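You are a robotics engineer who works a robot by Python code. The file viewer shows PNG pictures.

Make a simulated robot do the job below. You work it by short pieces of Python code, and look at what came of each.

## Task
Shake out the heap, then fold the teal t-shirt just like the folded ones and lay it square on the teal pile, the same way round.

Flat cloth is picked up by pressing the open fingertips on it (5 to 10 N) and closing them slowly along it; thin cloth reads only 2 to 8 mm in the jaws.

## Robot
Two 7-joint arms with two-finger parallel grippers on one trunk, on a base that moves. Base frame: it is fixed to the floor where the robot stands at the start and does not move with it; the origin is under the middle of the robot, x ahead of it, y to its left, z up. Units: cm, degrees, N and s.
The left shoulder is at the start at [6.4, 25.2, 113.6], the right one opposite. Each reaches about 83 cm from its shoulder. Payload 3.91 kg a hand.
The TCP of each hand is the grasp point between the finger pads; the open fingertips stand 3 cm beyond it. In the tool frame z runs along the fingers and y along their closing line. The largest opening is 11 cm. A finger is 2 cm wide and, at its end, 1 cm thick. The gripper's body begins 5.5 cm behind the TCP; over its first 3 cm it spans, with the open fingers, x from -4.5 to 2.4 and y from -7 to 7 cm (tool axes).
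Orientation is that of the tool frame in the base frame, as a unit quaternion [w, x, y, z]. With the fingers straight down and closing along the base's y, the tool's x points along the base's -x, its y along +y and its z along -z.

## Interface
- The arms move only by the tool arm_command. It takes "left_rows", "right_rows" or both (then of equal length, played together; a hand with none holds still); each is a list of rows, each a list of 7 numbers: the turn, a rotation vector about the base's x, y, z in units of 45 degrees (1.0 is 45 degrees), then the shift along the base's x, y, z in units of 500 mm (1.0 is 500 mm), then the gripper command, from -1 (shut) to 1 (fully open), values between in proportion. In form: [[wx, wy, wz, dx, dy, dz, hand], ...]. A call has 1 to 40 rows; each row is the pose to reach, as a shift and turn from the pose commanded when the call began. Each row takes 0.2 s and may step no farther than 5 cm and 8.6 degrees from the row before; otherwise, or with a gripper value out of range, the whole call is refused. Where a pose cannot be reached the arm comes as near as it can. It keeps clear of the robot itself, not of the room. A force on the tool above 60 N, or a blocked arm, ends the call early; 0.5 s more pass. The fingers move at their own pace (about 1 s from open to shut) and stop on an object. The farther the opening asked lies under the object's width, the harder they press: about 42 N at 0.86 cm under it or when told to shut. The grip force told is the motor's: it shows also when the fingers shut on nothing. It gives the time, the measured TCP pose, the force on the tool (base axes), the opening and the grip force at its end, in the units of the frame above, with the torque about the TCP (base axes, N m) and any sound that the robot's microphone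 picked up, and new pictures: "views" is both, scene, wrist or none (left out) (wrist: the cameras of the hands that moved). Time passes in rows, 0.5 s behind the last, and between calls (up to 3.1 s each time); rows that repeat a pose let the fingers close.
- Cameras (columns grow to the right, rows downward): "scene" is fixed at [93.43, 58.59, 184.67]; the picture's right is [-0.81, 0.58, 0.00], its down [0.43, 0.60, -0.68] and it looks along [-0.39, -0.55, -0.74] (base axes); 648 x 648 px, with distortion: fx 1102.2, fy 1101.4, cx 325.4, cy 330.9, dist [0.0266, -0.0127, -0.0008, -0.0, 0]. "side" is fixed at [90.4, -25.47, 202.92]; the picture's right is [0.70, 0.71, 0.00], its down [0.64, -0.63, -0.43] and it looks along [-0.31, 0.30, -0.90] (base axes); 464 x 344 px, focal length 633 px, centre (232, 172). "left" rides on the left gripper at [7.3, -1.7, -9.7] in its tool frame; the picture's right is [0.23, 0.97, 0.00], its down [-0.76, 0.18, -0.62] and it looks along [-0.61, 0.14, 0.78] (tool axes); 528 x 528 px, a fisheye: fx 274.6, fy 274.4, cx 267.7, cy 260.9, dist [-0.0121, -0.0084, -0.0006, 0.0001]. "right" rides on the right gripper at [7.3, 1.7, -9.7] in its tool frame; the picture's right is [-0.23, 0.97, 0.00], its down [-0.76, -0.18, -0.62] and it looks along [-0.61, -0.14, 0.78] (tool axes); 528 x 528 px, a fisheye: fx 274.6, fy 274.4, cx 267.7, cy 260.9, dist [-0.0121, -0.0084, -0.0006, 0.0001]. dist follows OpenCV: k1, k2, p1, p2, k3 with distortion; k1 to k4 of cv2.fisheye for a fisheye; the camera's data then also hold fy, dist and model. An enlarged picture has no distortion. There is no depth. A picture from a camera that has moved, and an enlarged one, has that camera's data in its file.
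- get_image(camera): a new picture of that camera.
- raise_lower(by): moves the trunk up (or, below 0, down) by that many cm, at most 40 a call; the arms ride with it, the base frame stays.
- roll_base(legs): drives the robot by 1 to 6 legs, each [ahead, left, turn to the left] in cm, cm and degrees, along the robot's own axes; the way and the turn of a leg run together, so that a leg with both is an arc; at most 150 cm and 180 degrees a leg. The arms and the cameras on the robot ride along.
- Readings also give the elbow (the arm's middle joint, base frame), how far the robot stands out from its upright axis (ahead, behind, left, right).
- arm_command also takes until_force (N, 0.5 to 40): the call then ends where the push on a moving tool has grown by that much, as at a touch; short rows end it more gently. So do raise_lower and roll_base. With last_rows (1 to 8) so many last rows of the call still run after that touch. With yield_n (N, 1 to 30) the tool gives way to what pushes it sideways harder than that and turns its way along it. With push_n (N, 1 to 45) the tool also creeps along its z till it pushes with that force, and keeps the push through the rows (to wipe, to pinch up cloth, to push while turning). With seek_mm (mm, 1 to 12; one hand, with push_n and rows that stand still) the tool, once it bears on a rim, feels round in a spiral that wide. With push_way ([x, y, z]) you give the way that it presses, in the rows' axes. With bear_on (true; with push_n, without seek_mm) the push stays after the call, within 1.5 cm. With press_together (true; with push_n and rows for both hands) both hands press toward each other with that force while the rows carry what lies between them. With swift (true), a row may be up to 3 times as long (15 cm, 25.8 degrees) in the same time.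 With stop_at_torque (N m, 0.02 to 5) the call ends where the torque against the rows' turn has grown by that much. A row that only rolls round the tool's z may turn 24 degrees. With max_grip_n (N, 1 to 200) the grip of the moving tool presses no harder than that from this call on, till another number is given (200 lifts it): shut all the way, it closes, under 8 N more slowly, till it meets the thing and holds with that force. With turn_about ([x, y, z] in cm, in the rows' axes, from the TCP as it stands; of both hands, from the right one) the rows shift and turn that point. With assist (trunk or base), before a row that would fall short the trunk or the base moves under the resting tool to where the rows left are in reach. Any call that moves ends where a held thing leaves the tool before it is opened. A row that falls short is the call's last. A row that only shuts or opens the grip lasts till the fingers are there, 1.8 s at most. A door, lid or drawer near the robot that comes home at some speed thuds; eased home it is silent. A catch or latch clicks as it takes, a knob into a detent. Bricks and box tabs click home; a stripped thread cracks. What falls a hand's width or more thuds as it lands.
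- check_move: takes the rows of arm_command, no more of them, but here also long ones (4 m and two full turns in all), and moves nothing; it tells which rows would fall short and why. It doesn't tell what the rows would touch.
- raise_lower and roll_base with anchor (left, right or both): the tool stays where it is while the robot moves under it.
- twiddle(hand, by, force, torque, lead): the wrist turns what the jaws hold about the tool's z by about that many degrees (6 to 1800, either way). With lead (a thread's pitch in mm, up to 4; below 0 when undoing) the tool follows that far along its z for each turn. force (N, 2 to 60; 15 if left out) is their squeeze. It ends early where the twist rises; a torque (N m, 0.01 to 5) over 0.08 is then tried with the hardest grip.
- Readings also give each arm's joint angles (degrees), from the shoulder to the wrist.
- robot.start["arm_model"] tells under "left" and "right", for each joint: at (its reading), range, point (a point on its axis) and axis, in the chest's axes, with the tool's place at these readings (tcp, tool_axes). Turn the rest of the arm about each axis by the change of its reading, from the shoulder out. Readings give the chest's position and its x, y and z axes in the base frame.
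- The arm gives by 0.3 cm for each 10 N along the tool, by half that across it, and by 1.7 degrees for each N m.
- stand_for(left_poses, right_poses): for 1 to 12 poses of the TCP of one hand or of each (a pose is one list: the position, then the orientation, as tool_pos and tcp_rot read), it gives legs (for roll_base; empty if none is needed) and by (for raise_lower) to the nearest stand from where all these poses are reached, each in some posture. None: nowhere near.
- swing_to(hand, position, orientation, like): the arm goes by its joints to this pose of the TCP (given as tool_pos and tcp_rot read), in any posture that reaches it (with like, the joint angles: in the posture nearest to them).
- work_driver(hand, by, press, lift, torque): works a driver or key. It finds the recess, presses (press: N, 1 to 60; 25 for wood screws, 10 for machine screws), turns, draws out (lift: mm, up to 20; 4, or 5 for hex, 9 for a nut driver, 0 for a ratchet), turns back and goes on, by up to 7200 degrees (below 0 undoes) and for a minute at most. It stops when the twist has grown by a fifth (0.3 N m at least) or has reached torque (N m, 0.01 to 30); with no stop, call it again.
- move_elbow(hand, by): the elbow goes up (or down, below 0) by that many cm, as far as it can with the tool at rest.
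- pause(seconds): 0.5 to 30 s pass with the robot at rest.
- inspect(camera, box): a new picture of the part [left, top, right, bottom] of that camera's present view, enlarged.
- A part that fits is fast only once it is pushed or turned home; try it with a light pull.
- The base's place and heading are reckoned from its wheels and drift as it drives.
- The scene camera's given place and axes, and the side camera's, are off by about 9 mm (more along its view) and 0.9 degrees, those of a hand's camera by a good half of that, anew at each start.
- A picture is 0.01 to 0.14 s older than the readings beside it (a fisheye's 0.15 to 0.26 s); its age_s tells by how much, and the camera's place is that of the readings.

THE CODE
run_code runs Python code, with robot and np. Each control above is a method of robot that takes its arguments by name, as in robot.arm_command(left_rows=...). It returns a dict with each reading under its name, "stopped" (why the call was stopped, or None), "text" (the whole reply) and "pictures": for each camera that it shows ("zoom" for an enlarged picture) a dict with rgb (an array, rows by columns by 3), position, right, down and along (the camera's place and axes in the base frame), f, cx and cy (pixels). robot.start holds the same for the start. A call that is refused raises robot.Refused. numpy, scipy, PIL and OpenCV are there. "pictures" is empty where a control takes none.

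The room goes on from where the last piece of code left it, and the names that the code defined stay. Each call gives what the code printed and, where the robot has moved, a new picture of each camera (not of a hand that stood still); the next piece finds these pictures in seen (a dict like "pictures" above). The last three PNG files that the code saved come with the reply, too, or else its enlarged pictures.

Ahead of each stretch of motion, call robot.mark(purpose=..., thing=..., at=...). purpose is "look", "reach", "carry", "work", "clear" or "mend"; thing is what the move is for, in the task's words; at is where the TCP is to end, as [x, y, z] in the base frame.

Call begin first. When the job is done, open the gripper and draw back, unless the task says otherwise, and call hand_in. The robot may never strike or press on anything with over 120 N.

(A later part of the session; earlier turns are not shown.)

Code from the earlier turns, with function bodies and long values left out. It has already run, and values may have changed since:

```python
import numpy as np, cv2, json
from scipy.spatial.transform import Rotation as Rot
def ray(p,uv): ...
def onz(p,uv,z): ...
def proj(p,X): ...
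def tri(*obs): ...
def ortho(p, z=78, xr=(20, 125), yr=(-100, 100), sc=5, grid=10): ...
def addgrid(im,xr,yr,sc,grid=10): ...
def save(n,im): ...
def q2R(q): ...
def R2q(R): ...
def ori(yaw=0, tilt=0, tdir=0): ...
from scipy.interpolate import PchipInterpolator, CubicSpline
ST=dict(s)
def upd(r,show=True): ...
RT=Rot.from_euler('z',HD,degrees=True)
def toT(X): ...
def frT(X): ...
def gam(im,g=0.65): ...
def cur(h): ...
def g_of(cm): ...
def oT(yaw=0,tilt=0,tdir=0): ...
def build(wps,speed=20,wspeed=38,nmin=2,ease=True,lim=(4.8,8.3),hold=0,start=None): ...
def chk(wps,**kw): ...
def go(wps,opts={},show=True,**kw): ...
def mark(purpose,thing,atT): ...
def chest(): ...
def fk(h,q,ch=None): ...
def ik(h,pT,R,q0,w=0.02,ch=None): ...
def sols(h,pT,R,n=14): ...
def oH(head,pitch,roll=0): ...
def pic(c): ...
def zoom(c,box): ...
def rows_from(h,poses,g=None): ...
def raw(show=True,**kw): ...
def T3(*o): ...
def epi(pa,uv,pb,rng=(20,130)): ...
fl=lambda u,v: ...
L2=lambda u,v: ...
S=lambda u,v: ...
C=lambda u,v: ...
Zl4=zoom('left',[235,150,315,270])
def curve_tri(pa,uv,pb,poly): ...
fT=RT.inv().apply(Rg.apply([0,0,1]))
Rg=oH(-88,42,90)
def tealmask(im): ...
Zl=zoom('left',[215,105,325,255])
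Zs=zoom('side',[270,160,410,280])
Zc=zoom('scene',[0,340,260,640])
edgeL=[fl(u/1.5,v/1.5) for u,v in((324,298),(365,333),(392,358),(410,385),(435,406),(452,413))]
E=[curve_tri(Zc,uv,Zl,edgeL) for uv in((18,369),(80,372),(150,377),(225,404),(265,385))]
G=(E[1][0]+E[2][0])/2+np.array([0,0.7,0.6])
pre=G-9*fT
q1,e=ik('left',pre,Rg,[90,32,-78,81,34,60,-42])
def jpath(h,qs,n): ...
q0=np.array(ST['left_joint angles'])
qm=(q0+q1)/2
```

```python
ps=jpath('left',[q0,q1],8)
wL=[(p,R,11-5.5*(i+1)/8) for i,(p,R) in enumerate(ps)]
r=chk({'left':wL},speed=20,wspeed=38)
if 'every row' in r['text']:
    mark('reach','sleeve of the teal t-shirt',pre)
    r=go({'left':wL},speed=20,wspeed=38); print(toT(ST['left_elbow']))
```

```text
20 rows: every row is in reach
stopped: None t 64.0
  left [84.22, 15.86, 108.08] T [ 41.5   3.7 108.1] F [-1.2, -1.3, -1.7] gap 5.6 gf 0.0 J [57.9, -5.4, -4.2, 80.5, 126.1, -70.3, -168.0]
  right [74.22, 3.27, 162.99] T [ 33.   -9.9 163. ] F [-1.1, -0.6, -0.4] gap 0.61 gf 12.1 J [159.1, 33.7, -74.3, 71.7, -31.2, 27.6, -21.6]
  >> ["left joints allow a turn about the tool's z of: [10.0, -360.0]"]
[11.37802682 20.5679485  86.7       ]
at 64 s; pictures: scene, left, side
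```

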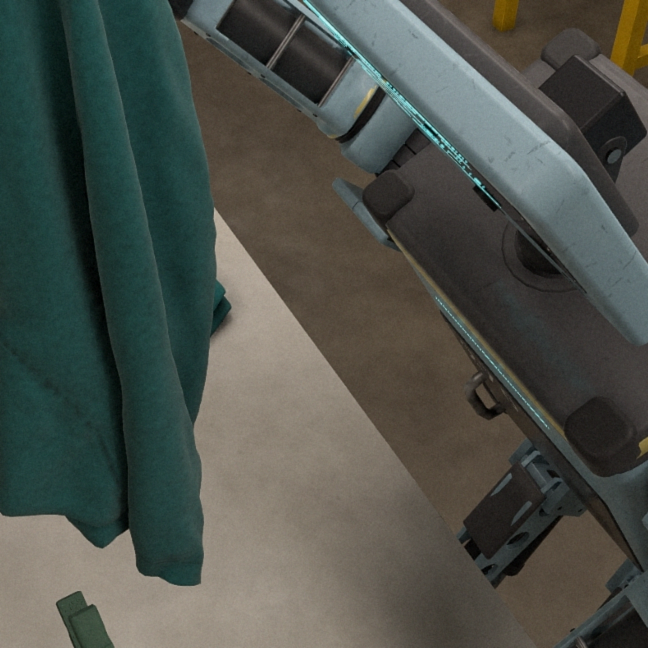

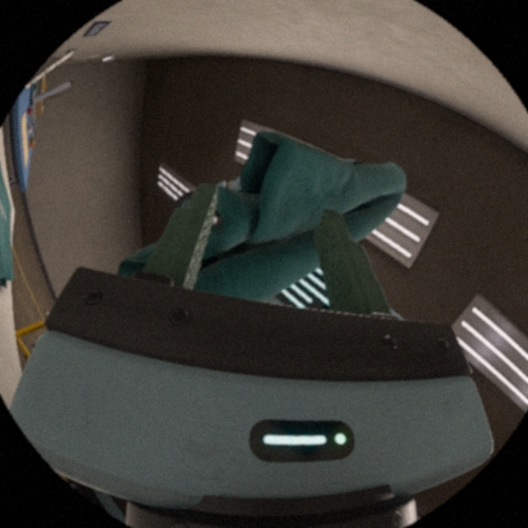

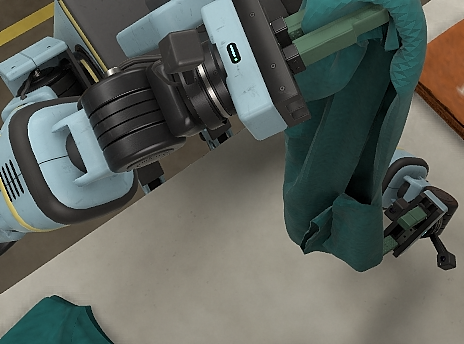

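```python
Zl=zoom('left',[170,110,350,290]); im=gam(Zl['rgb'],.5).copy()
for e in E:
    u=proj(Zl,frT(e[0]))[0]; cv2.circle(im,(int(u[0]),int(u[1])),3,(255,0,0),-1)
save('a',cv2.resize(im,None,fx=1.5,fy=1.5))
Zc=zoom('scene',[0,480,170,648]); im=gam(Zc['rgb'],.55).copy()
p,R=cur('left')
for sg in(-1,1):
    X=p+R.apply([0,sg*2.8,3]); u=proj(Zc,X)[0]; cv2.circle(im,(int(u[0]),int(u[1])),3,(255,0,0),-1)
save('b',im)
```

```text
at 64 s; pictures: a.png, b.png
```

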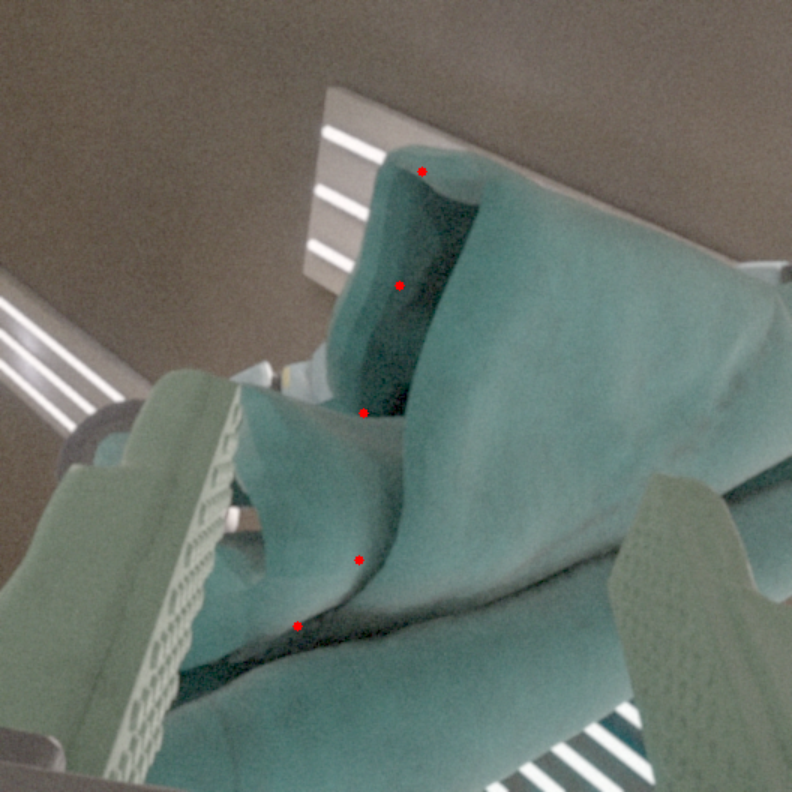

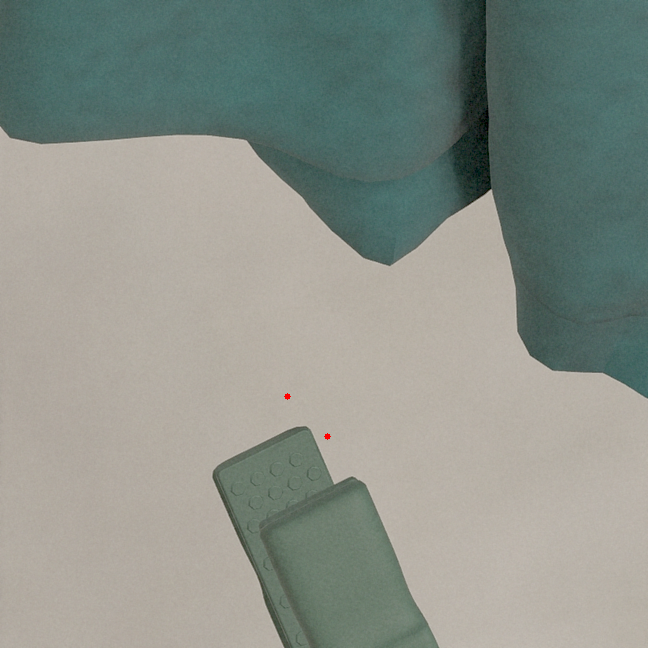

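```python
ZlB=Zl
# earlier left view (from 43-60 s) is Zl4; its edge polyline
edge4=[fl(u-528,v) for u,v in((735,322),(790,368),(825,403),(850,427),(875,436))]
for uv in((478,208),(450,270),(425,335),(405,420),(400,510),(375,575)):
    print(uv,curve_tri(ZlB,(uv[0]/1.5,uv[1]/1.5),Zl4,edge4))
# cuff part edge against side view
edgeS=[(u/1.8,v/1.8) for u,v in((510,585),(430,527),(370,487),(318,437))]
for uv in((385,165),(365,235),(340,300),(328,350)):
    print(uv,curve_tri(ZlB,(uv[0]/1.5,uv[1]/1.5),Zs,edgeS))
```

```text
(478, 208) (array([ 44.4,  -3.2, 114.8]), [0.03, 0.03])
(450, 270) (array([ 43.4,  -3.1, 114.3]), [0.0, 0.0])
(425, 335) (array([ 42.3,  -3. , 113.8]), [0.01, 0.01])
(405, 420) (array([ 40.9,  -2.5, 113.2]), [0.02, 0.02])
(400, 510) (array([ 39.6,  -1.6, 112.7]), [0.01, 0.01])
(375, 575) (array([ 38.5,  -1.3, 112.1]), [0.01, 0.01])
(385, 165) (array([ 43.6,  -7.2, 116.4]), [0.43, 0.43])
(365, 235) (array([ 42.7,  -6.8, 115.5]), [0.02, 0.02])
(340, 300) (array([ 41.3,  -7.1, 115.3]), [0.01, 0.01])
(328, 350) (array([ 40. ,  -7.5, 115.6]), [0.01, 0.01])
at 64 s; pictures: none, as the robot has not moved
```

```python
G=np.array([42.2,-2.3,114.5])
wL=[(G-8*fT,oH(-88,42,30),5),(G-7*fT,oH(-88,42,-30),4.6),(G-5.5*fT,oH(-88,42,-85),4.4),(G,oH(-88,42,-88),4.4)]
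r=chk({'left':wL},speed=10,wspeed=42)
if 'every row' in r['text']:
    mark('reach','sleeve of the teal t-shirt',G)
    r=go({'left':wL},speed=10,wspeed=42); print(toT(ST['left_elbow']))
```

```text
26 rows: every row is in reach
stopped: None t 69.8
  left [84.3, 9.8, 114.51] T [ 42.3  -2.3 114.5] F [-1.1, -1.6, -1.8] gap 4.42 gf 0.1 J [67.2, 0.4, -22.5, 80.5, 140.1, -52.5, 3.5]
  right [74.23, 3.26, 162.97] T [ 33. -10. 163.] F [-1.4, -0.7, -0.6] gap 0.61 gf 13.0 J [158.9, 33.8, -74.3, 72.0, -31.2, 27.5, -21.6]
  >> ["left joints allow a turn about the tool's z of: [170.0, -180.0]"]
[15.43401584 23.06823909 90.09      ]
at 70 s; pictures: scene, left, side
```

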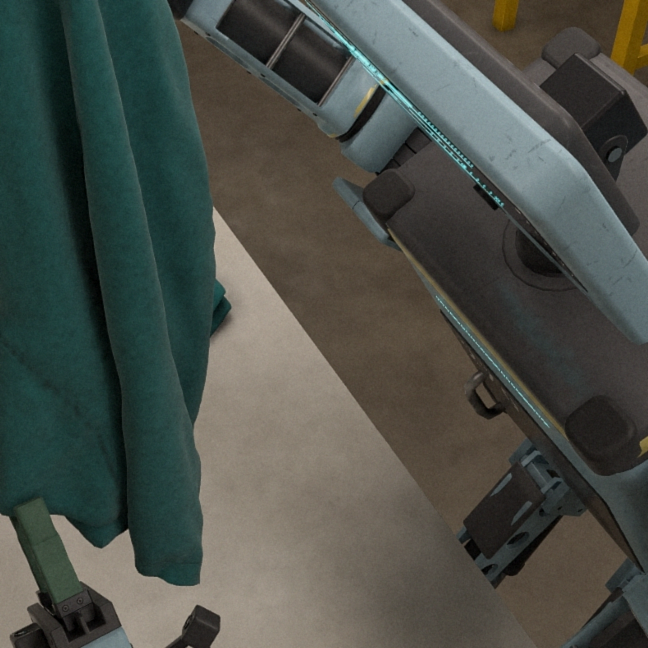

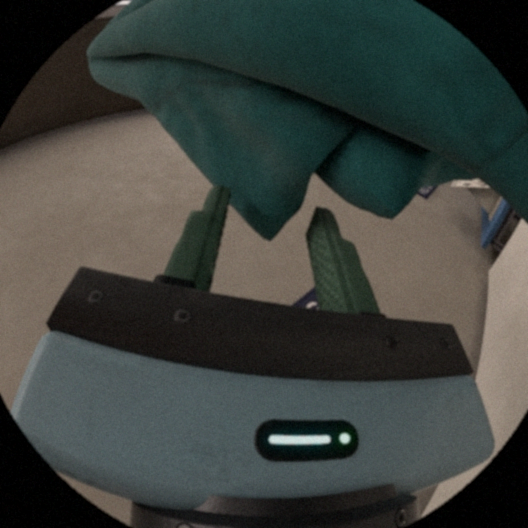

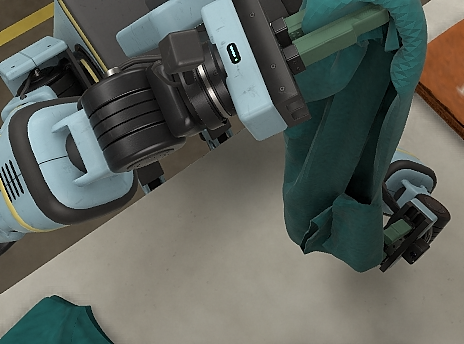

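```python
Zl=zoom('left',[180,120,380,300]); im=gam(Zl['rgb'],.5).copy()
for e in [[44.4,-3.2,114.8],[43.4,-3.1,114.3],[42.3,-3,113.8],[40.9,-2.5,113.2],[39.6,-1.6,112.7]]:
    u=proj(Zl,frT(e))[0]; cv2.circle(im,(int(u[0]),int(u[1])),3,(255,0,0),-1)
p,R=cur('left')
for sg in(-1,1):
    X=p+R.apply([0,sg*2.2,3]); u=proj(Zl,X)[0]; cv2.circle(im,(int(u[0]),int(u[1])),3,(255,255,0),-1)
Zs=zoom('side',[330,190,450,290])
save('a',cv2.resize(im,None,fx=1.5,fy=1.5)); save('b',cv2.resize(gam(Zs['rgb'],.7),None,fx=1.6,fy=1.6))
```

```text
at 70 s; pictures: a.png, b.png
```

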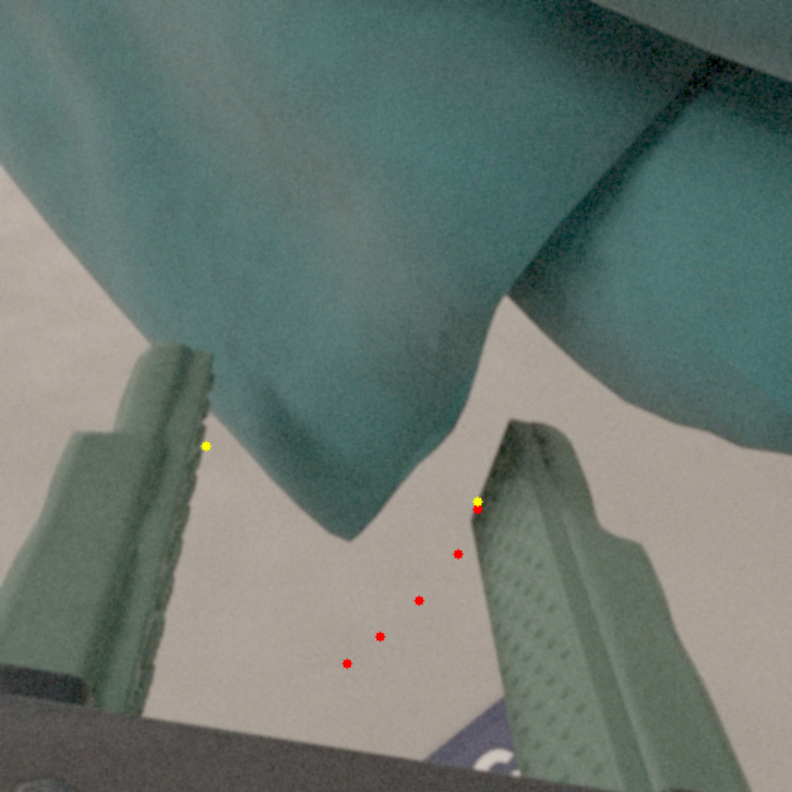

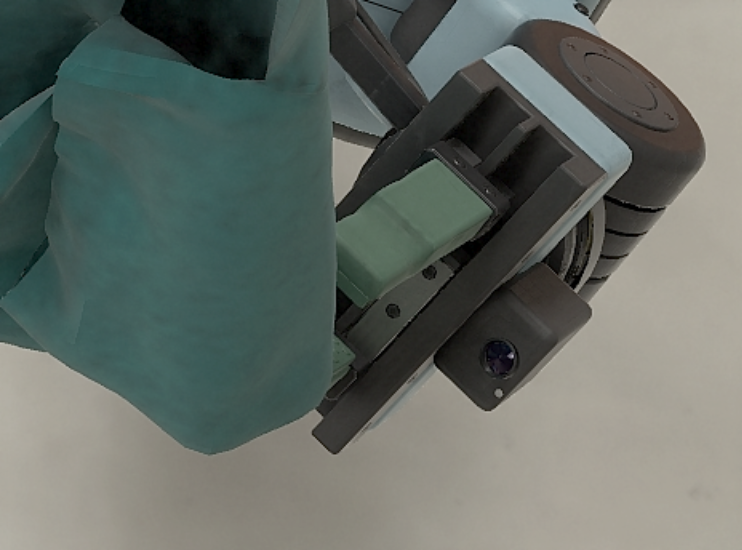

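```python
ZlC=Zl
print('tip',T3((ZlC,(348/1.5,540/1.5)),(ZlB,(450/1.5,160/1.5))),T3((ZlC,(348/1.5,540/1.5)),(Zl4,fl(735-528,322))),T3((ZlC,(348/1.5,540/1.5)),(Zl4,fl(735-528,322)),(ZlB,(450/1.5,160/1.5))))
edgeB=[(u/1.5,v/1.5) for u,v in((478,208),(450,270),(425,335),(405,420),(400,510),(375,575),(300,620))]
for uv in((380,510),(415,465),(455,428),(480,365),(505,297),(570,215),(710,60)):
    print(uv,curve_tri(ZlC,(uv[0]/1.5,uv[1]/1.5),ZlB,edgeB),curve_tri(ZlC,(uv[0]/1.5,uv[1]/1.5),Zl4,edge4))
print(toT(ZlC['position']),toT(ZlB['position']))
```

```text
tip (array([ 44.5,  -6. , 116.9]), [0.22, 0.22]) (array([ 43.5,  -3.3, 115.2]), [0.96, 0.96]) (array([ 44.6,  -4.8, 115.7]), [1.11, 0.97, 0.22])
(380, 510) (array([ 42.6,  -4.5, 115.7]), [0.0, 0.0]) (array([ 38.7,   0.4, 112.5]), [0.01, 0.01])
(415, 465) (array([ 41.3,  -4.2, 115.1]), [0.0, 0.0]) (array([ 37.9,   0.8, 112.1]), [0.01, 0.01])
(455, 428) (array([ 39.8,  -3.1, 114. ]), [0.0, 0.0]) (array([ 37.6,   0.7, 111.9]), [0.0, 0.0])
(480, 365) (array([ 38.7,  -2.5, 113.6]), [0.0, 0.0]) (array([ 36.9,   1.2, 111.6]), [0.01, 0.01])
(505, 297) (array([ 38. ,  -2.7, 113.7]), [0.01, 0.01]) (array([ 36.2,   1.6, 111.3]), [0.0, 0.0])
(570, 215) (array([ 37.1,  -2.8, 113.4]), [0.02, 0.02]) (array([ 35.8,   1.7, 111.1]), [0.01, 0.01])
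(710, 60) (array([ 35.7,  -3.9, 113. ]), [0.01, 0.01]) (array([ 35.1,   0.9, 111. ]), [0.01, 0.01])
[ 34.61052626   5.70701079 109.09      ] [ 48.54284726  10.10252344 100.3       ]
at 70 s; pictures: none, as the robot has not moved
```

```python
G2=G+2.0*fT+np.array([-0.4,0,0])
mark('work','sleeve of the teal t-shirt',G2)
rows=rows_from('left',[(G+(G2-G)*.6,cur('left')[1]),(G2,cur('left')[1])]+[(G2,cur('left')[1])]*5)
for rr in rows[2:]: rr[6]=-1
r=raw(left_rows=rows)
```

```text
stopped: None t 72.0
  left [83.62, 8.38, 115.86] T [ 41.7  -3.8 115.9] F [-1.3, -1.5, -1.9] gap 0.26 gf 42.1 J [68.0, -0.8, -23.5, 81.8, 138.8, -49.8, 4.4]
  right [74.22, 3.25, 162.98] T [ 33. -10. 163.] F [-1.4, -0.6, -0.6] gap 0.61 gf 12.5 J [158.9, 33.8, -74.3, 72.0, -31.2, 27.5, -21.6]
at 72 s; pictures: scene, left, side
```

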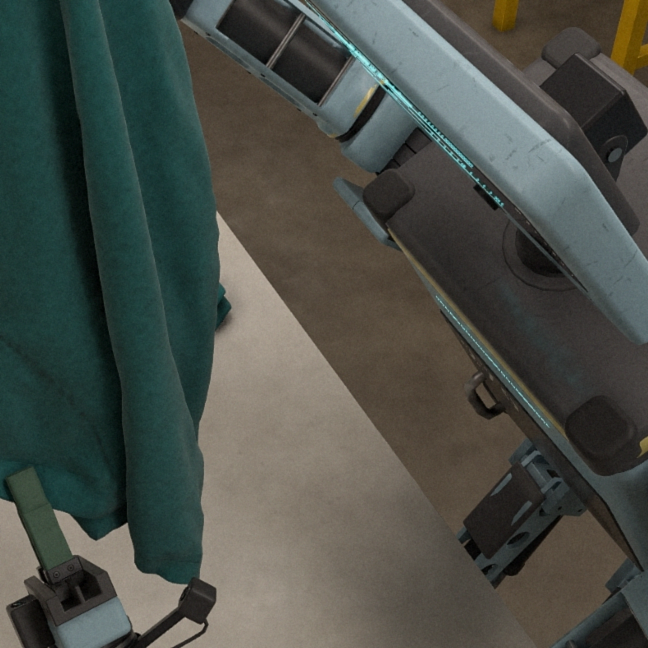

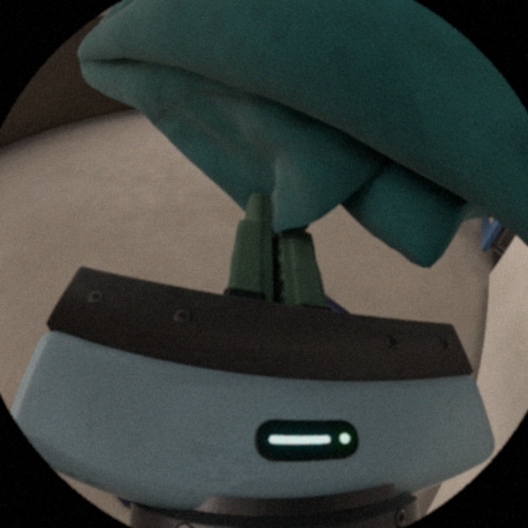

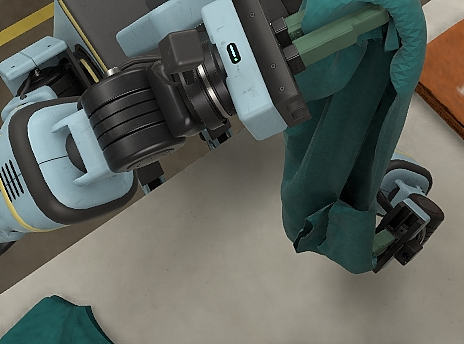

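```python
w1={'left':[([40,15,128],oH(-80,28,-60),0),([36,18,148],oH(-72,12,-20),0),([33,5,160],oH(-68,10,0),0)],
    'right':[([34,-22,152],oH(74,10,180),0),([34,-26,134],oH(78,5,180),0),([33,-19,120],oH(78,0,180),0)]}
w2={'left':[([33,1,161],oH(-68,11,0),0),([33,-2,162],oH(-68,12,0),0)],
    'right':[([30,-30,119],oH(76,3,180),11),([24,-46,122],oH(74,10,180),11)]}
r=chk({h:w1[h]+w2[h] for h in w1})
if 'every row' in r['text']:
    mark('carry','sleeve of the teal t-shirt',w1['left'][-1][0])
    r=go(w1,speed=18)
```

```text
28 rows: every row is in reach
stopped: None t 77.1
  left [75.99, 18.09, 159.94] T [ 33.    5.  159.9] F [-1.0, -1.7, -1.9] gap 0.26 gf 41.5 J [140.1, 19.0, -33.4, 72.7, 96.1, -56.0, 3.9]
  right [73.18, -5.69, 120.02] T [ 33. -19. 120.] F [-1.5, -0.7, 1.1] gap 0.61 gf 12.0 J [110.0, 70.2, -70.1, 115.6, -15.5, 34.7, -66.6]
  >> ["left joints allow a turn about the tool's z of: [170.0, -170.0]", "right joints allow a turn about the tool's z of: [280.0, -150.0]"]
at 77 s; pictures: scene, right, left, side
```

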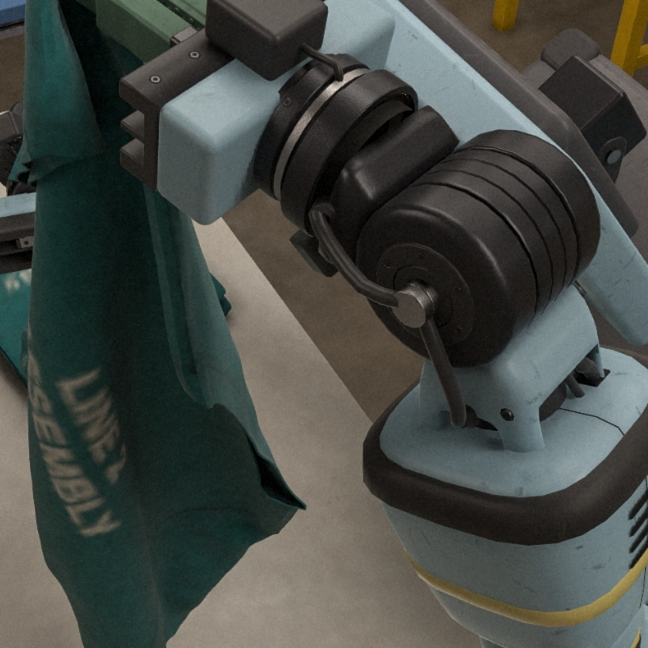

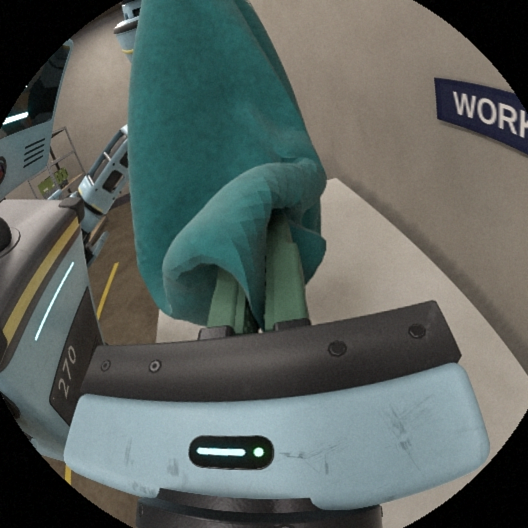

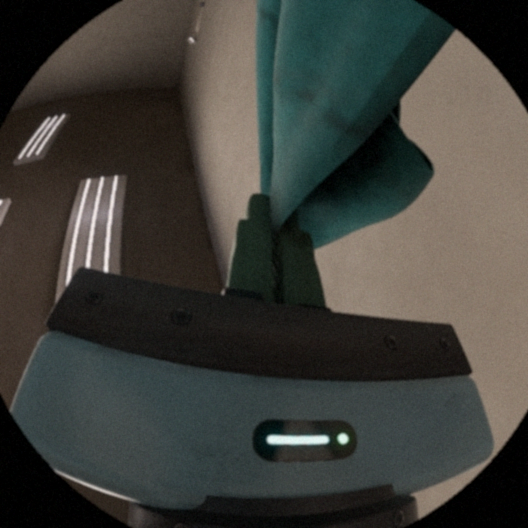

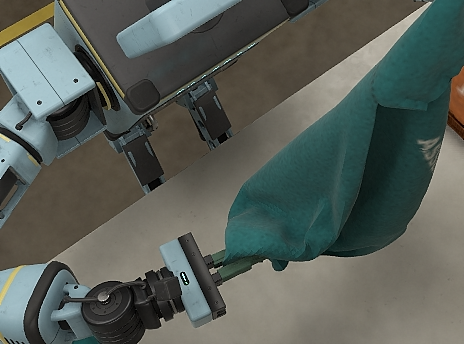

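```python
mark('clear','hem of the teal t-shirt',[24,-46,122])
rows=build(w2,speed=18)
pre_={k:[[0,0,0,0,0,0,(1 if k=='right_rows' else -1)]]*3 for k in rows}
for rr in rows['right_rows']: rr[6]=1
r=raw(**{k:pre_[k]+rows[k] for k in rows})
r=robot.pause(seconds=4)
Pr=pic('right'); save('a',cv2.resize(gam(Pr['rgb'],.8),None,fx=1.5,fy=1.5))
```

```text
stopped: None t 81.6
  left [75.18, 11.15, 162.07] T [ 33.   -2.  162.1] F [-0.7, -1.3, -2.1] gap 0.26 gf 42.6 J [144.4, 10.8, -37.5, 66.1, 92.0, -49.6, 4.9]
  right [61.01, -31.58, 121.98] T [ 24.  -46.1 122. ] F [-1.6, -0.5, 1.1] gap 10.94 gf 0.1 J [100.8, 101.8, -68.6, 98.1, 13.0, 76.3, -87.4]
at 86 s; pictures: scene, right, left, side, a.png
```

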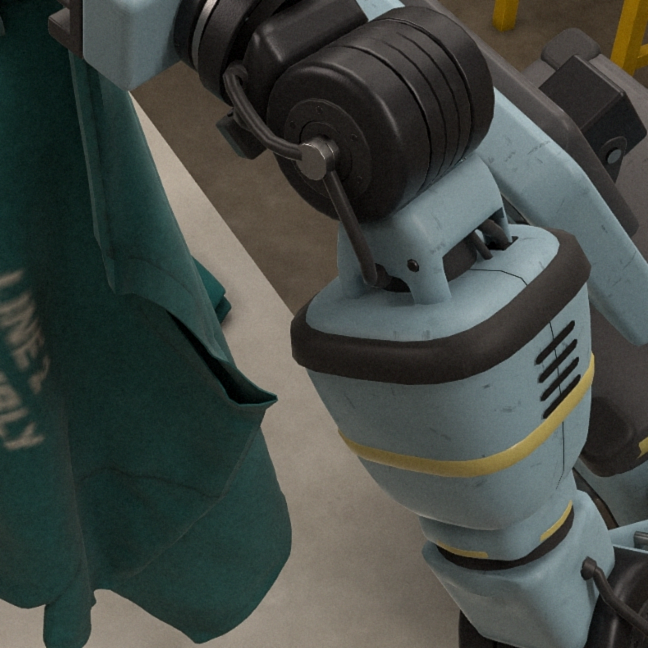

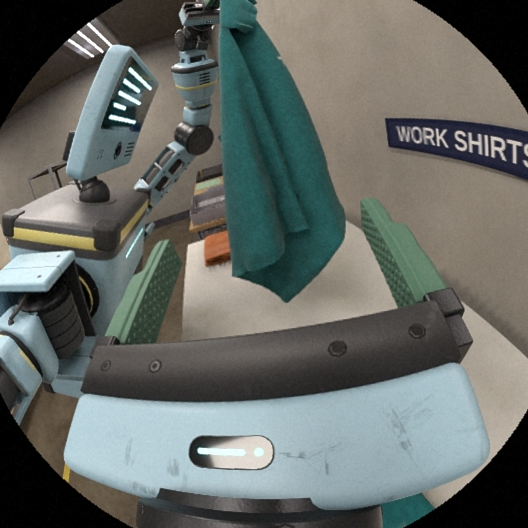

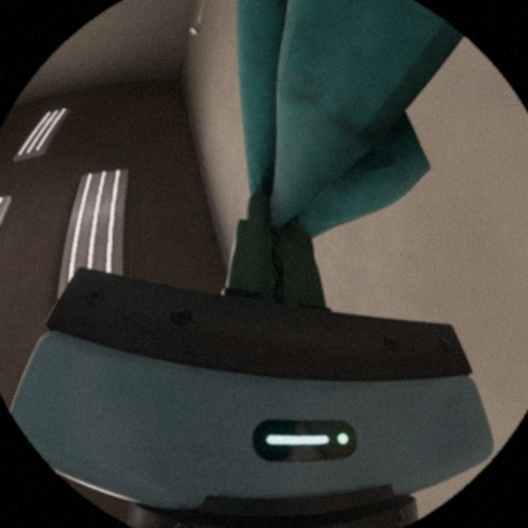

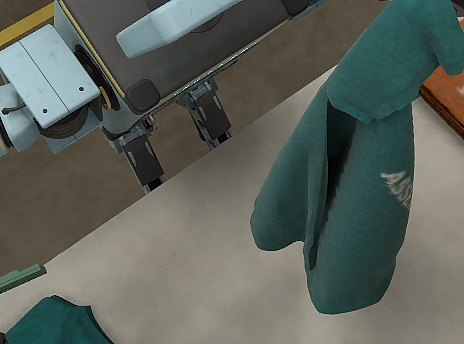

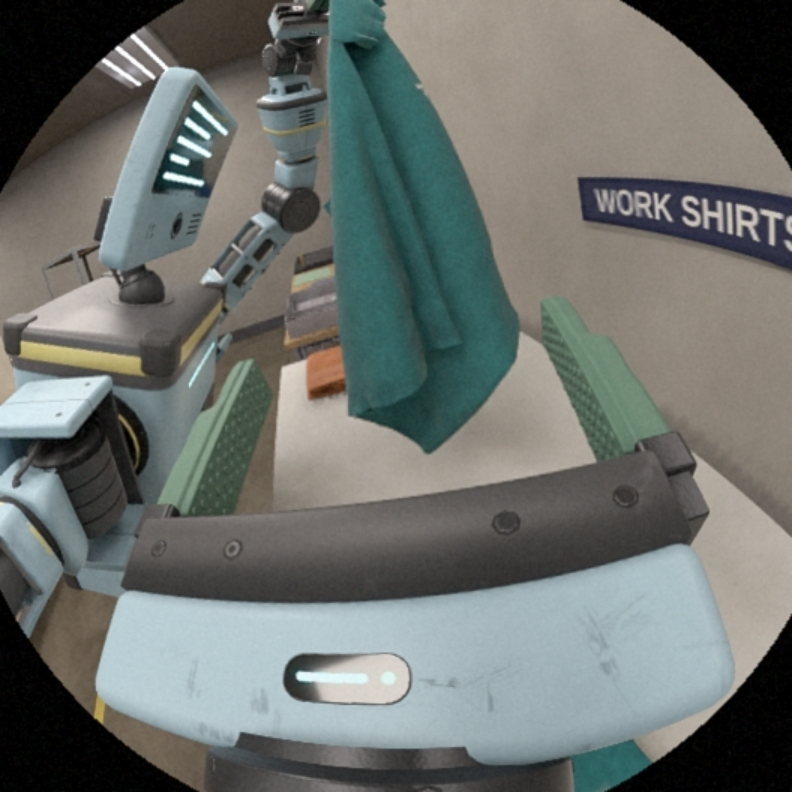

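```python
Zr=zoom('right',[205,0,365,170]); Zr2=zoom('right',[215,160,360,310]); Zs=zoom('side',[240,150,420,325]); Zc=zoom('scene',[0,420,310,648])
save('a',np.hstack([gam(Zr['rgb'],.7),gam(Zr2['rgb'],.7)])); save('b',gam(Zc['rgb'],.55)); save('c',cv2.resize(gam(Zs['rgb'],.7),None,fx=1.8,fy=1.8))
print(ST['chest position'])
```

```text
[32.61, 16.82, 114.44]
at 88 s; pictures: a.png, b.png, c.png
```

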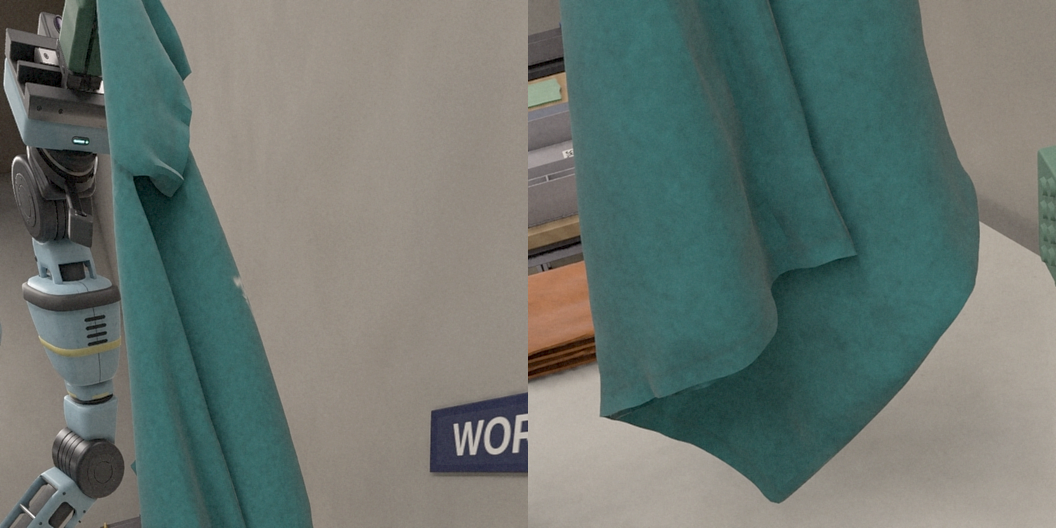

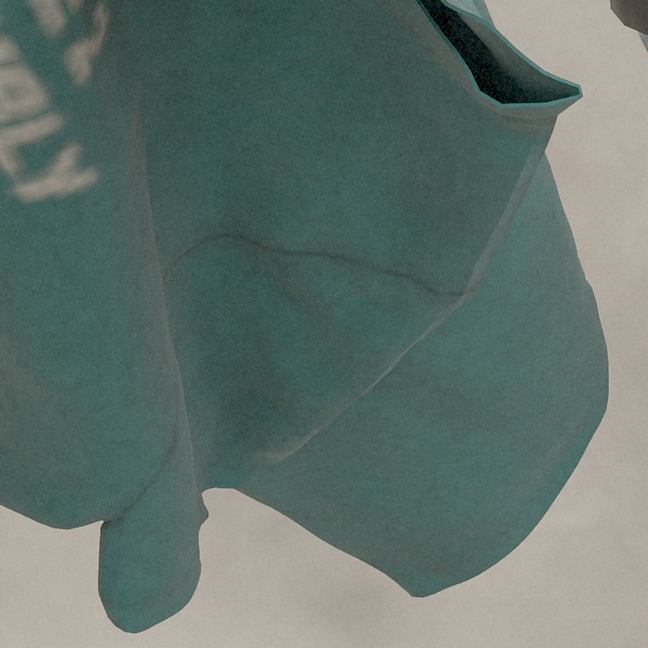

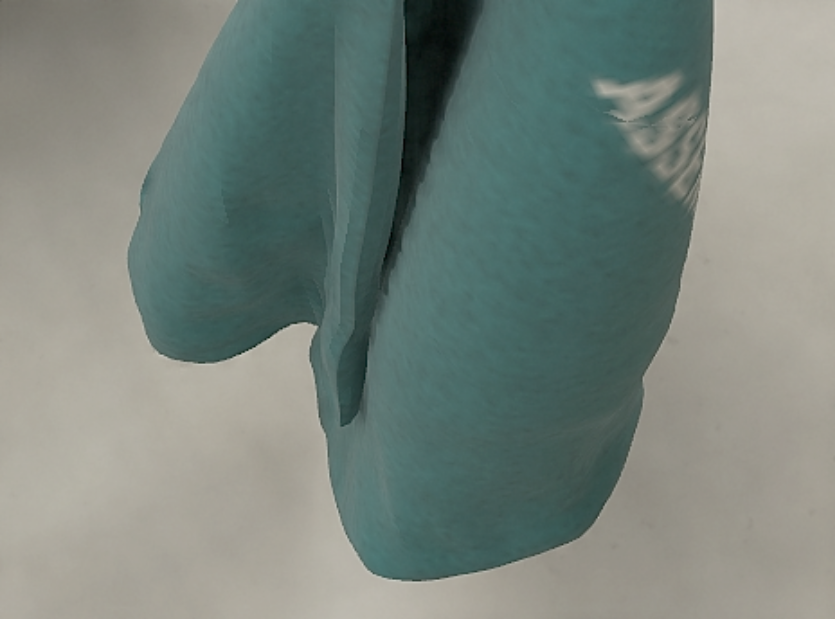

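```python
R2=lambda u,v:(Zr2,(u-528,v)); S=lambda u,v:(Zs,(u/1.8,v/1.8))
print('corner',T3(R2(857,255),S(345,427)))
seamS=[(u/1.8,v/1.8) for u,v in((345,427),(338,370),(345,300),(358,200),(375,100),(388,0))]
for uv in((845,222),(815,160),(790,70),(770,0)): print(uv,curve_tri(Zr2,(uv[0]-528,uv[1]),Zs,seamS))
print('lobe near',curve_tri(Zr2,(770-528,340),Zs,[(u/1.8,v/1.8) for u,v in((128,255),(150,345),(200,363),(250,350),(300,323))]))
print('far lobe',curve_tri(Zr2,(975-528,285),Zs,[(u/1.8,v/1.8) for u,v in((330,470),(370,570),(420,580),(580,540))]))
print('low corner',T3(R2(780,502),(Zc,(418,597))), T3(R2(780,502),(Zc,(135,632))))
print('near corner',T3(R2(600,415),(Zc,(606,410))), T3(R2(600,415),(Zc,(418,597))))
print('neck',T3((Zr,(132,467)),(Zc,(582,95))))
for z in (104,107,110): print(z,toT(onz(Zr2,(775-528,283),z)).round(1),toT(onz(Zr2,(815-528,266),z)).round(1))
```

```text
corner (array([ 37.5,  -9.5, 106.6]), [0.36, 0.36])
(845, 222) (array([ 37.4,  -9.9, 108.8]), [0.03, 0.03])
(815, 160) (array([ 36.3,  -9.8, 112.8]), [0.01, 0.01])
(790, 70) (array([ 35.8,  -9.9, 117.9]), [0.01, 0.01])
(770, 0) (array([ 35.4,  -9.9, 121.6]), [0.03, 0.03])
lobe near (array([ 31.3,  -9.7, 102.9]), [0.31, 0.31])
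far lobe (array([ 44.3, -10.5, 102.8]), [0.36, 0.36])
low corner (array([31.5, -2.8, 85.5]), [0.47, 0.47]) (array([37.4, -5.5, 87.5]), [6.75, 6.75])
near corner (array([21.3, -1.5, 96.5]), [1.2, 1.2]) (array([26.6,  1.4, 94.4]), [6.56, 6.56])
neck (array([ 26.1,   5.1, 127.4]), [0.1, 0.1])
104 [ 33.7  -4.6 104. ] [ 36.8  -3.8 104. ]
107 [ 32.3 -11.3 107. ] [ 35.  -10.6 107. ]
110 [ 30.9 -18.  110. ] [ 33.1 -17.4 110. ]
at 88 s; pictures: none, as the robot has not moved
```

```python
ZrA=Zr2
Rg=oH(108,0,180); fT=RT.inv().apply(Rg.apply([0,0,1])); G=np.array([37.0,-10.3,109.0])
wR=[([35,-29,113],oH(98,3,180),7),(G-8*fT,Rg,5)]
r=chk({'right':wR+[(G,Rg,5)]})
if 'every row' in r['text']:
    mark('reach','hem corner of the teal t-shirt',G-8*fT)
    r=go({'right':wR},speed=18)
    Zr=zoom('right',[170,110,370,310]); im=gam(Zr['rgb'],.7).copy()
    for e in ([37.5,-9.5,106.6],[37.4,-9.9,108.8],[36.3,-9.8,112.8],[33.2,-7.5,105.3]):
        u=proj(Zr,frT(e))[0]; cv2.circle(im,(int(u[0]),int(u[1])),2,(255,0,0),-1)
    save('a',cv2.resize(im,None,fx=1.5,fy=1.5))
```

```text
12 rows: every row is in reach
stopped: None t 90.8
  left [75.17, 11.19, 162.07] T [ 33.   -2.  162.1] F [-0.7, -1.5, -2.3] gap 0.26 gf 41.9 J [144.3, 10.9, -37.5, 66.3, 92.1, -49.6, 4.9]
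  right [79.77, -5.34, 108.99] T [ 39.5 -17.9 109. ] F [-0.8, -1.3, 1.1] gap 4.9 gf 0.1 J [102.6, 45.3, -74.4, 75.3, -11.5, 79.1, -87.1]
  >> ["right joints allow a turn about the tool's z of: [290.0, -110.0]"]
at 91 s; pictures: scene, right, side, a.png
```

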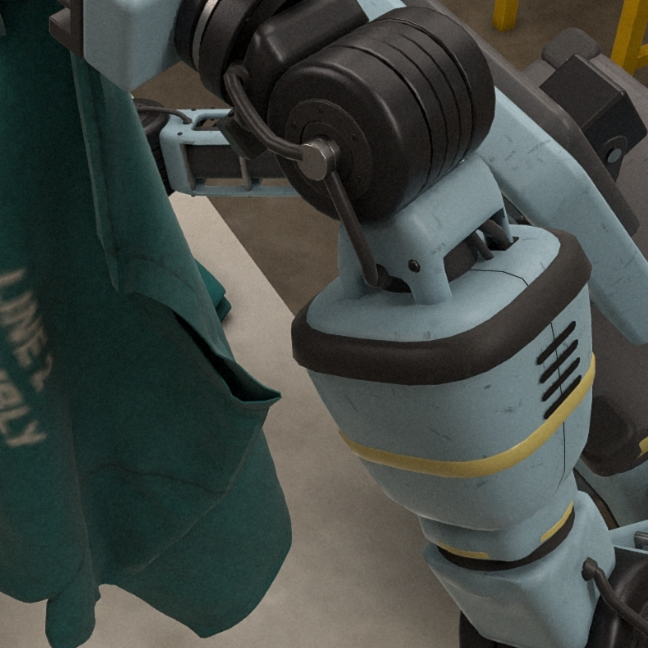

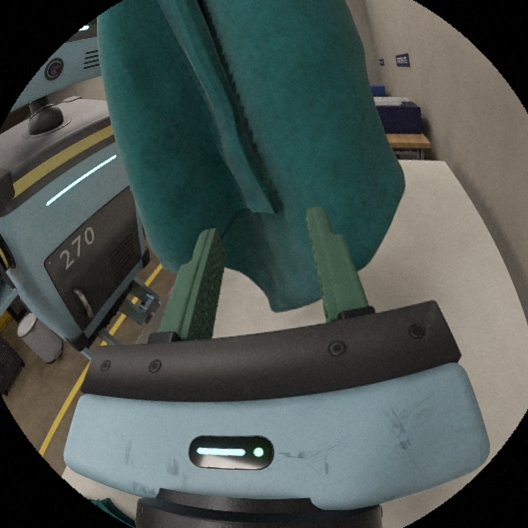

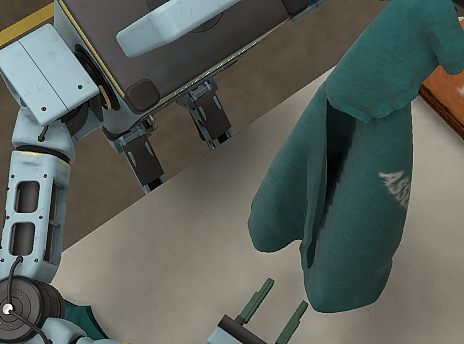

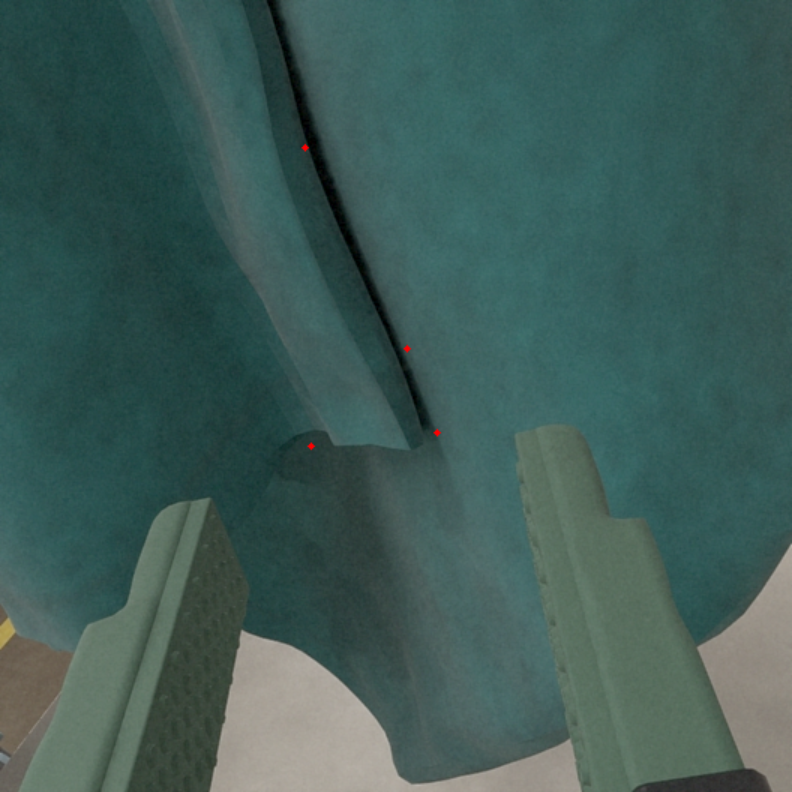

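```python
Ps=pic('side')
c1=T3((Zr,(412/1.5,449/1.5)),(ZrA,(329,255))); c2=T3((Zr,(412/1.5,449/1.5)),(Ps,(308,269))); print(c1,c2)
print('kink',T3((Zr,(335/1.5,445/1.5)),(ZrA,(800-528,270))))
p,R=cur('right')
for sg in(-1,1):
    X=p+R.apply([0,sg*2.9,3]); print(proj(Ps,X))
```

```text
(array([ 37.4, -11. , 107. ]), [0.02, 0.02]) (array([ 36.7,  -9.3, 106.1]), [0.03, 0.03])
kink (array([ 34.5,  -8.7, 106.1]), [0.09, 0.09])
[[272.91262992 284.72243884]]
[[305.55395593 306.24202033]]
at 91 s; pictures: none, as the robot has not moved
```

```python
G=np.array([36.6,-10.4,108.8]); p0=toT(cur('right')[0])
mark('reach','hem corner of the teal t-shirt',G)
rows=rows_from('right',[(p0+(G-p0)*u,Rg) for u in(.25,.6,.87,1,1,1,1,1,1)])
for rr in rows[4:]: rr[6]=-1
r=raw(right_rows=rows)
```

```text
stopped: None t 93.9
  left [75.18, 11.19, 162.07] T [ 33.   -2.  162.1] F [-0.9, -1.5, -2.3] gap 0.26 gf 41.7 J [144.5, 10.9, -37.4, 66.1, 92.1, -49.7, 4.9]
  right [77.77, 2.39, 108.83] T [ 36.6 -10.4 108.8] F [-0.7, -0.9, 1.2] gap 0.22 gf 42.1 J [102.3, 42.8, -75.7, 86.5, -12.7, 65.8, -86.1]
at 94 s; pictures: scene, right, side
```

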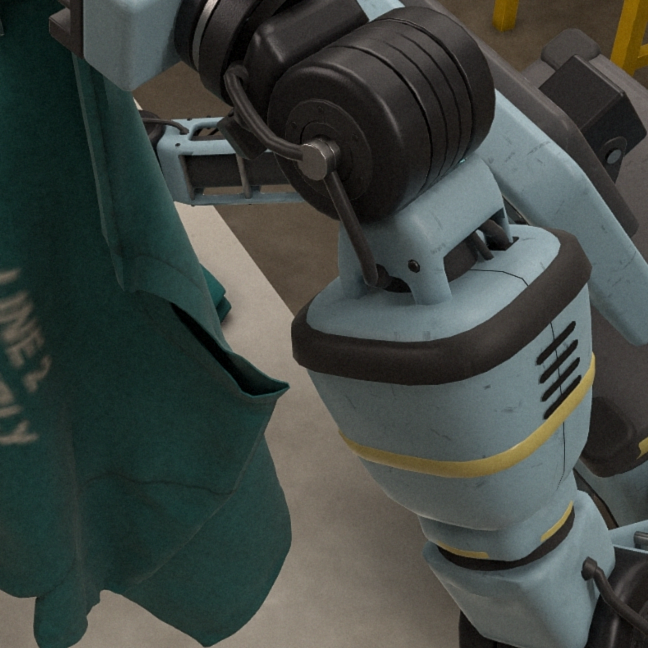

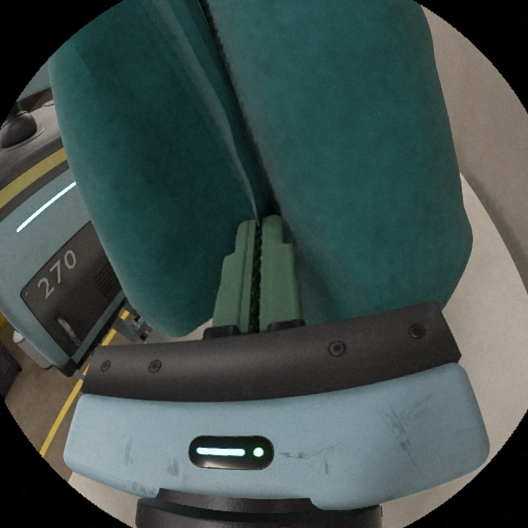

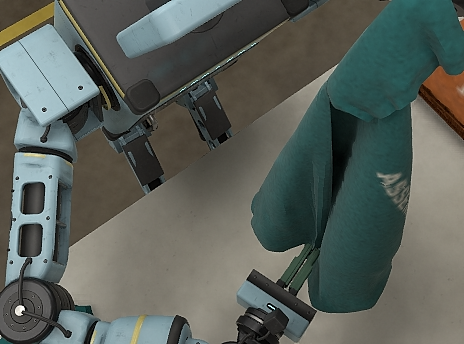

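```python
mark('carry','the teal t-shirt',[-4,-2,162])
r=upd(robot.roll_base(legs=[[-37,3,0]]))
print(ST['robot x, y, heading'],toT(ST['robot x, y, heading'][:2]+[0]))
def tip(h): 
    p,R=cur(h); return toT(p+R.apply([0,0,3]))
print(tip('left'),tip('right'),np.linalg.norm(tip('left')-tip('right')))
```

```text
stopped: None t 97.8
  left [38.76, 18.5, 162.04] T [ -4.   1. 162.] F [-1.0, -1.6, -2.2] gap 0.26 gf 42.1 J [144.5, 10.9, -37.5, 66.1, 92.1, -49.7, 4.9]
  right [41.3, 9.7, 108.8] T [ -0.4  -7.4 108.8] F [-0.7, -1.1, 1.2] gap 0.22 gf 41.9 J [102.3, 42.9, -75.7, 86.6, -12.7, 65.8, -86.1]
[-8.31, 24.4, -6.3] [-51.42568122   1.40975558   0.        ]
[ -2.88289774  -1.67779768 162.65736072] [ -1.36966622  -4.54971155 108.78805797] 53.96702268915227
at 98 s; pictures: scene, right, left, side
```

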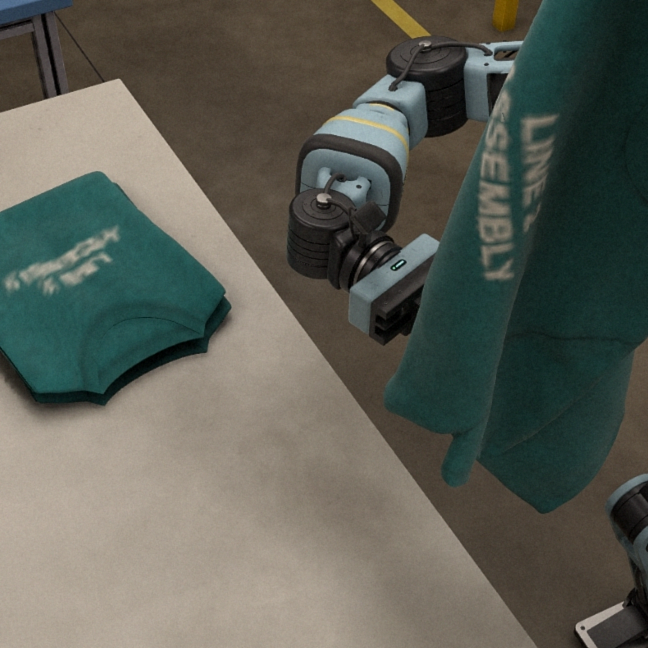

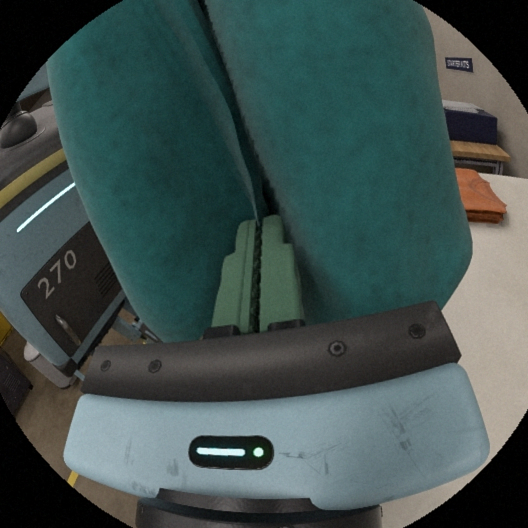

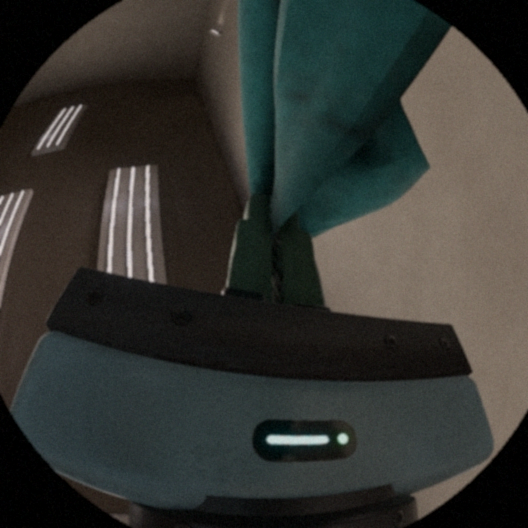

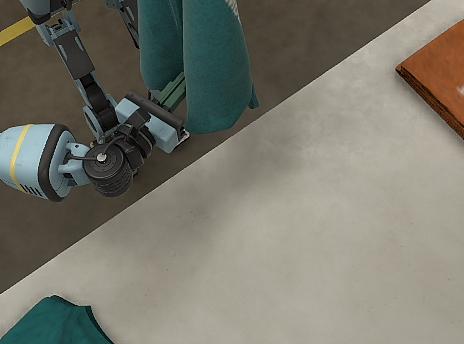

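```python
def wt(tipT,R,g=None,off=3):
    return (np.array(tipT,float)-RT.inv().apply(R.apply([0,0,off])),R,g)
wl=[];wr=[]
for u,ang,c in((1/3,60,(-8,0,136)),(2/3,30,(-11,1.5,133)),(1,1,(-12,2.5,128))):
    v=np.array([0,np.cos(np.radians(ang)),np.sin(np.radians(ang))])*26.5
    wl.append(wt(np.array(c)+v,oH(-68-7*u,12-54*u,0),0)); wr.append(wt(np.array(c)-v,oH(108-33*u,-48*u,180),0))
r=chk({'left':wl,'right':wr},speed=16)
if 'every row' in r['text']:
    mark('work','spread the teal t-shirt',wl[-1][0])
    r=go({'left':wl,'right':wr},speed=16)
```

```text
16 rows: every row is in reach
stopped: None t 105.4
  left [33.7, 49.35, 130.5] T [-12.6  31.1 130.5] F [-0.4, -0.8, -0.8] gap 0.26 gf 41.5 J [117.3, 58.4, -27.4, 100.8, 126.2, -104.2, -10.1]
  right [27.14, -7.32, 129.78] T [-12.5 -26.  129.8] F [-1.1, 0.7, 0.1] gap 0.22 gf 42.0 J [148.6, 67.0, -71.0, 102.4, -44.1, 92.8, -18.9]
  >> ["left joints allow a turn about the tool's z of: [170.0, -190.0]", "right joints allow a turn about the tool's z of: [190.0, -160.0]"]
at 106 s; pictures: scene, right, left, side
```

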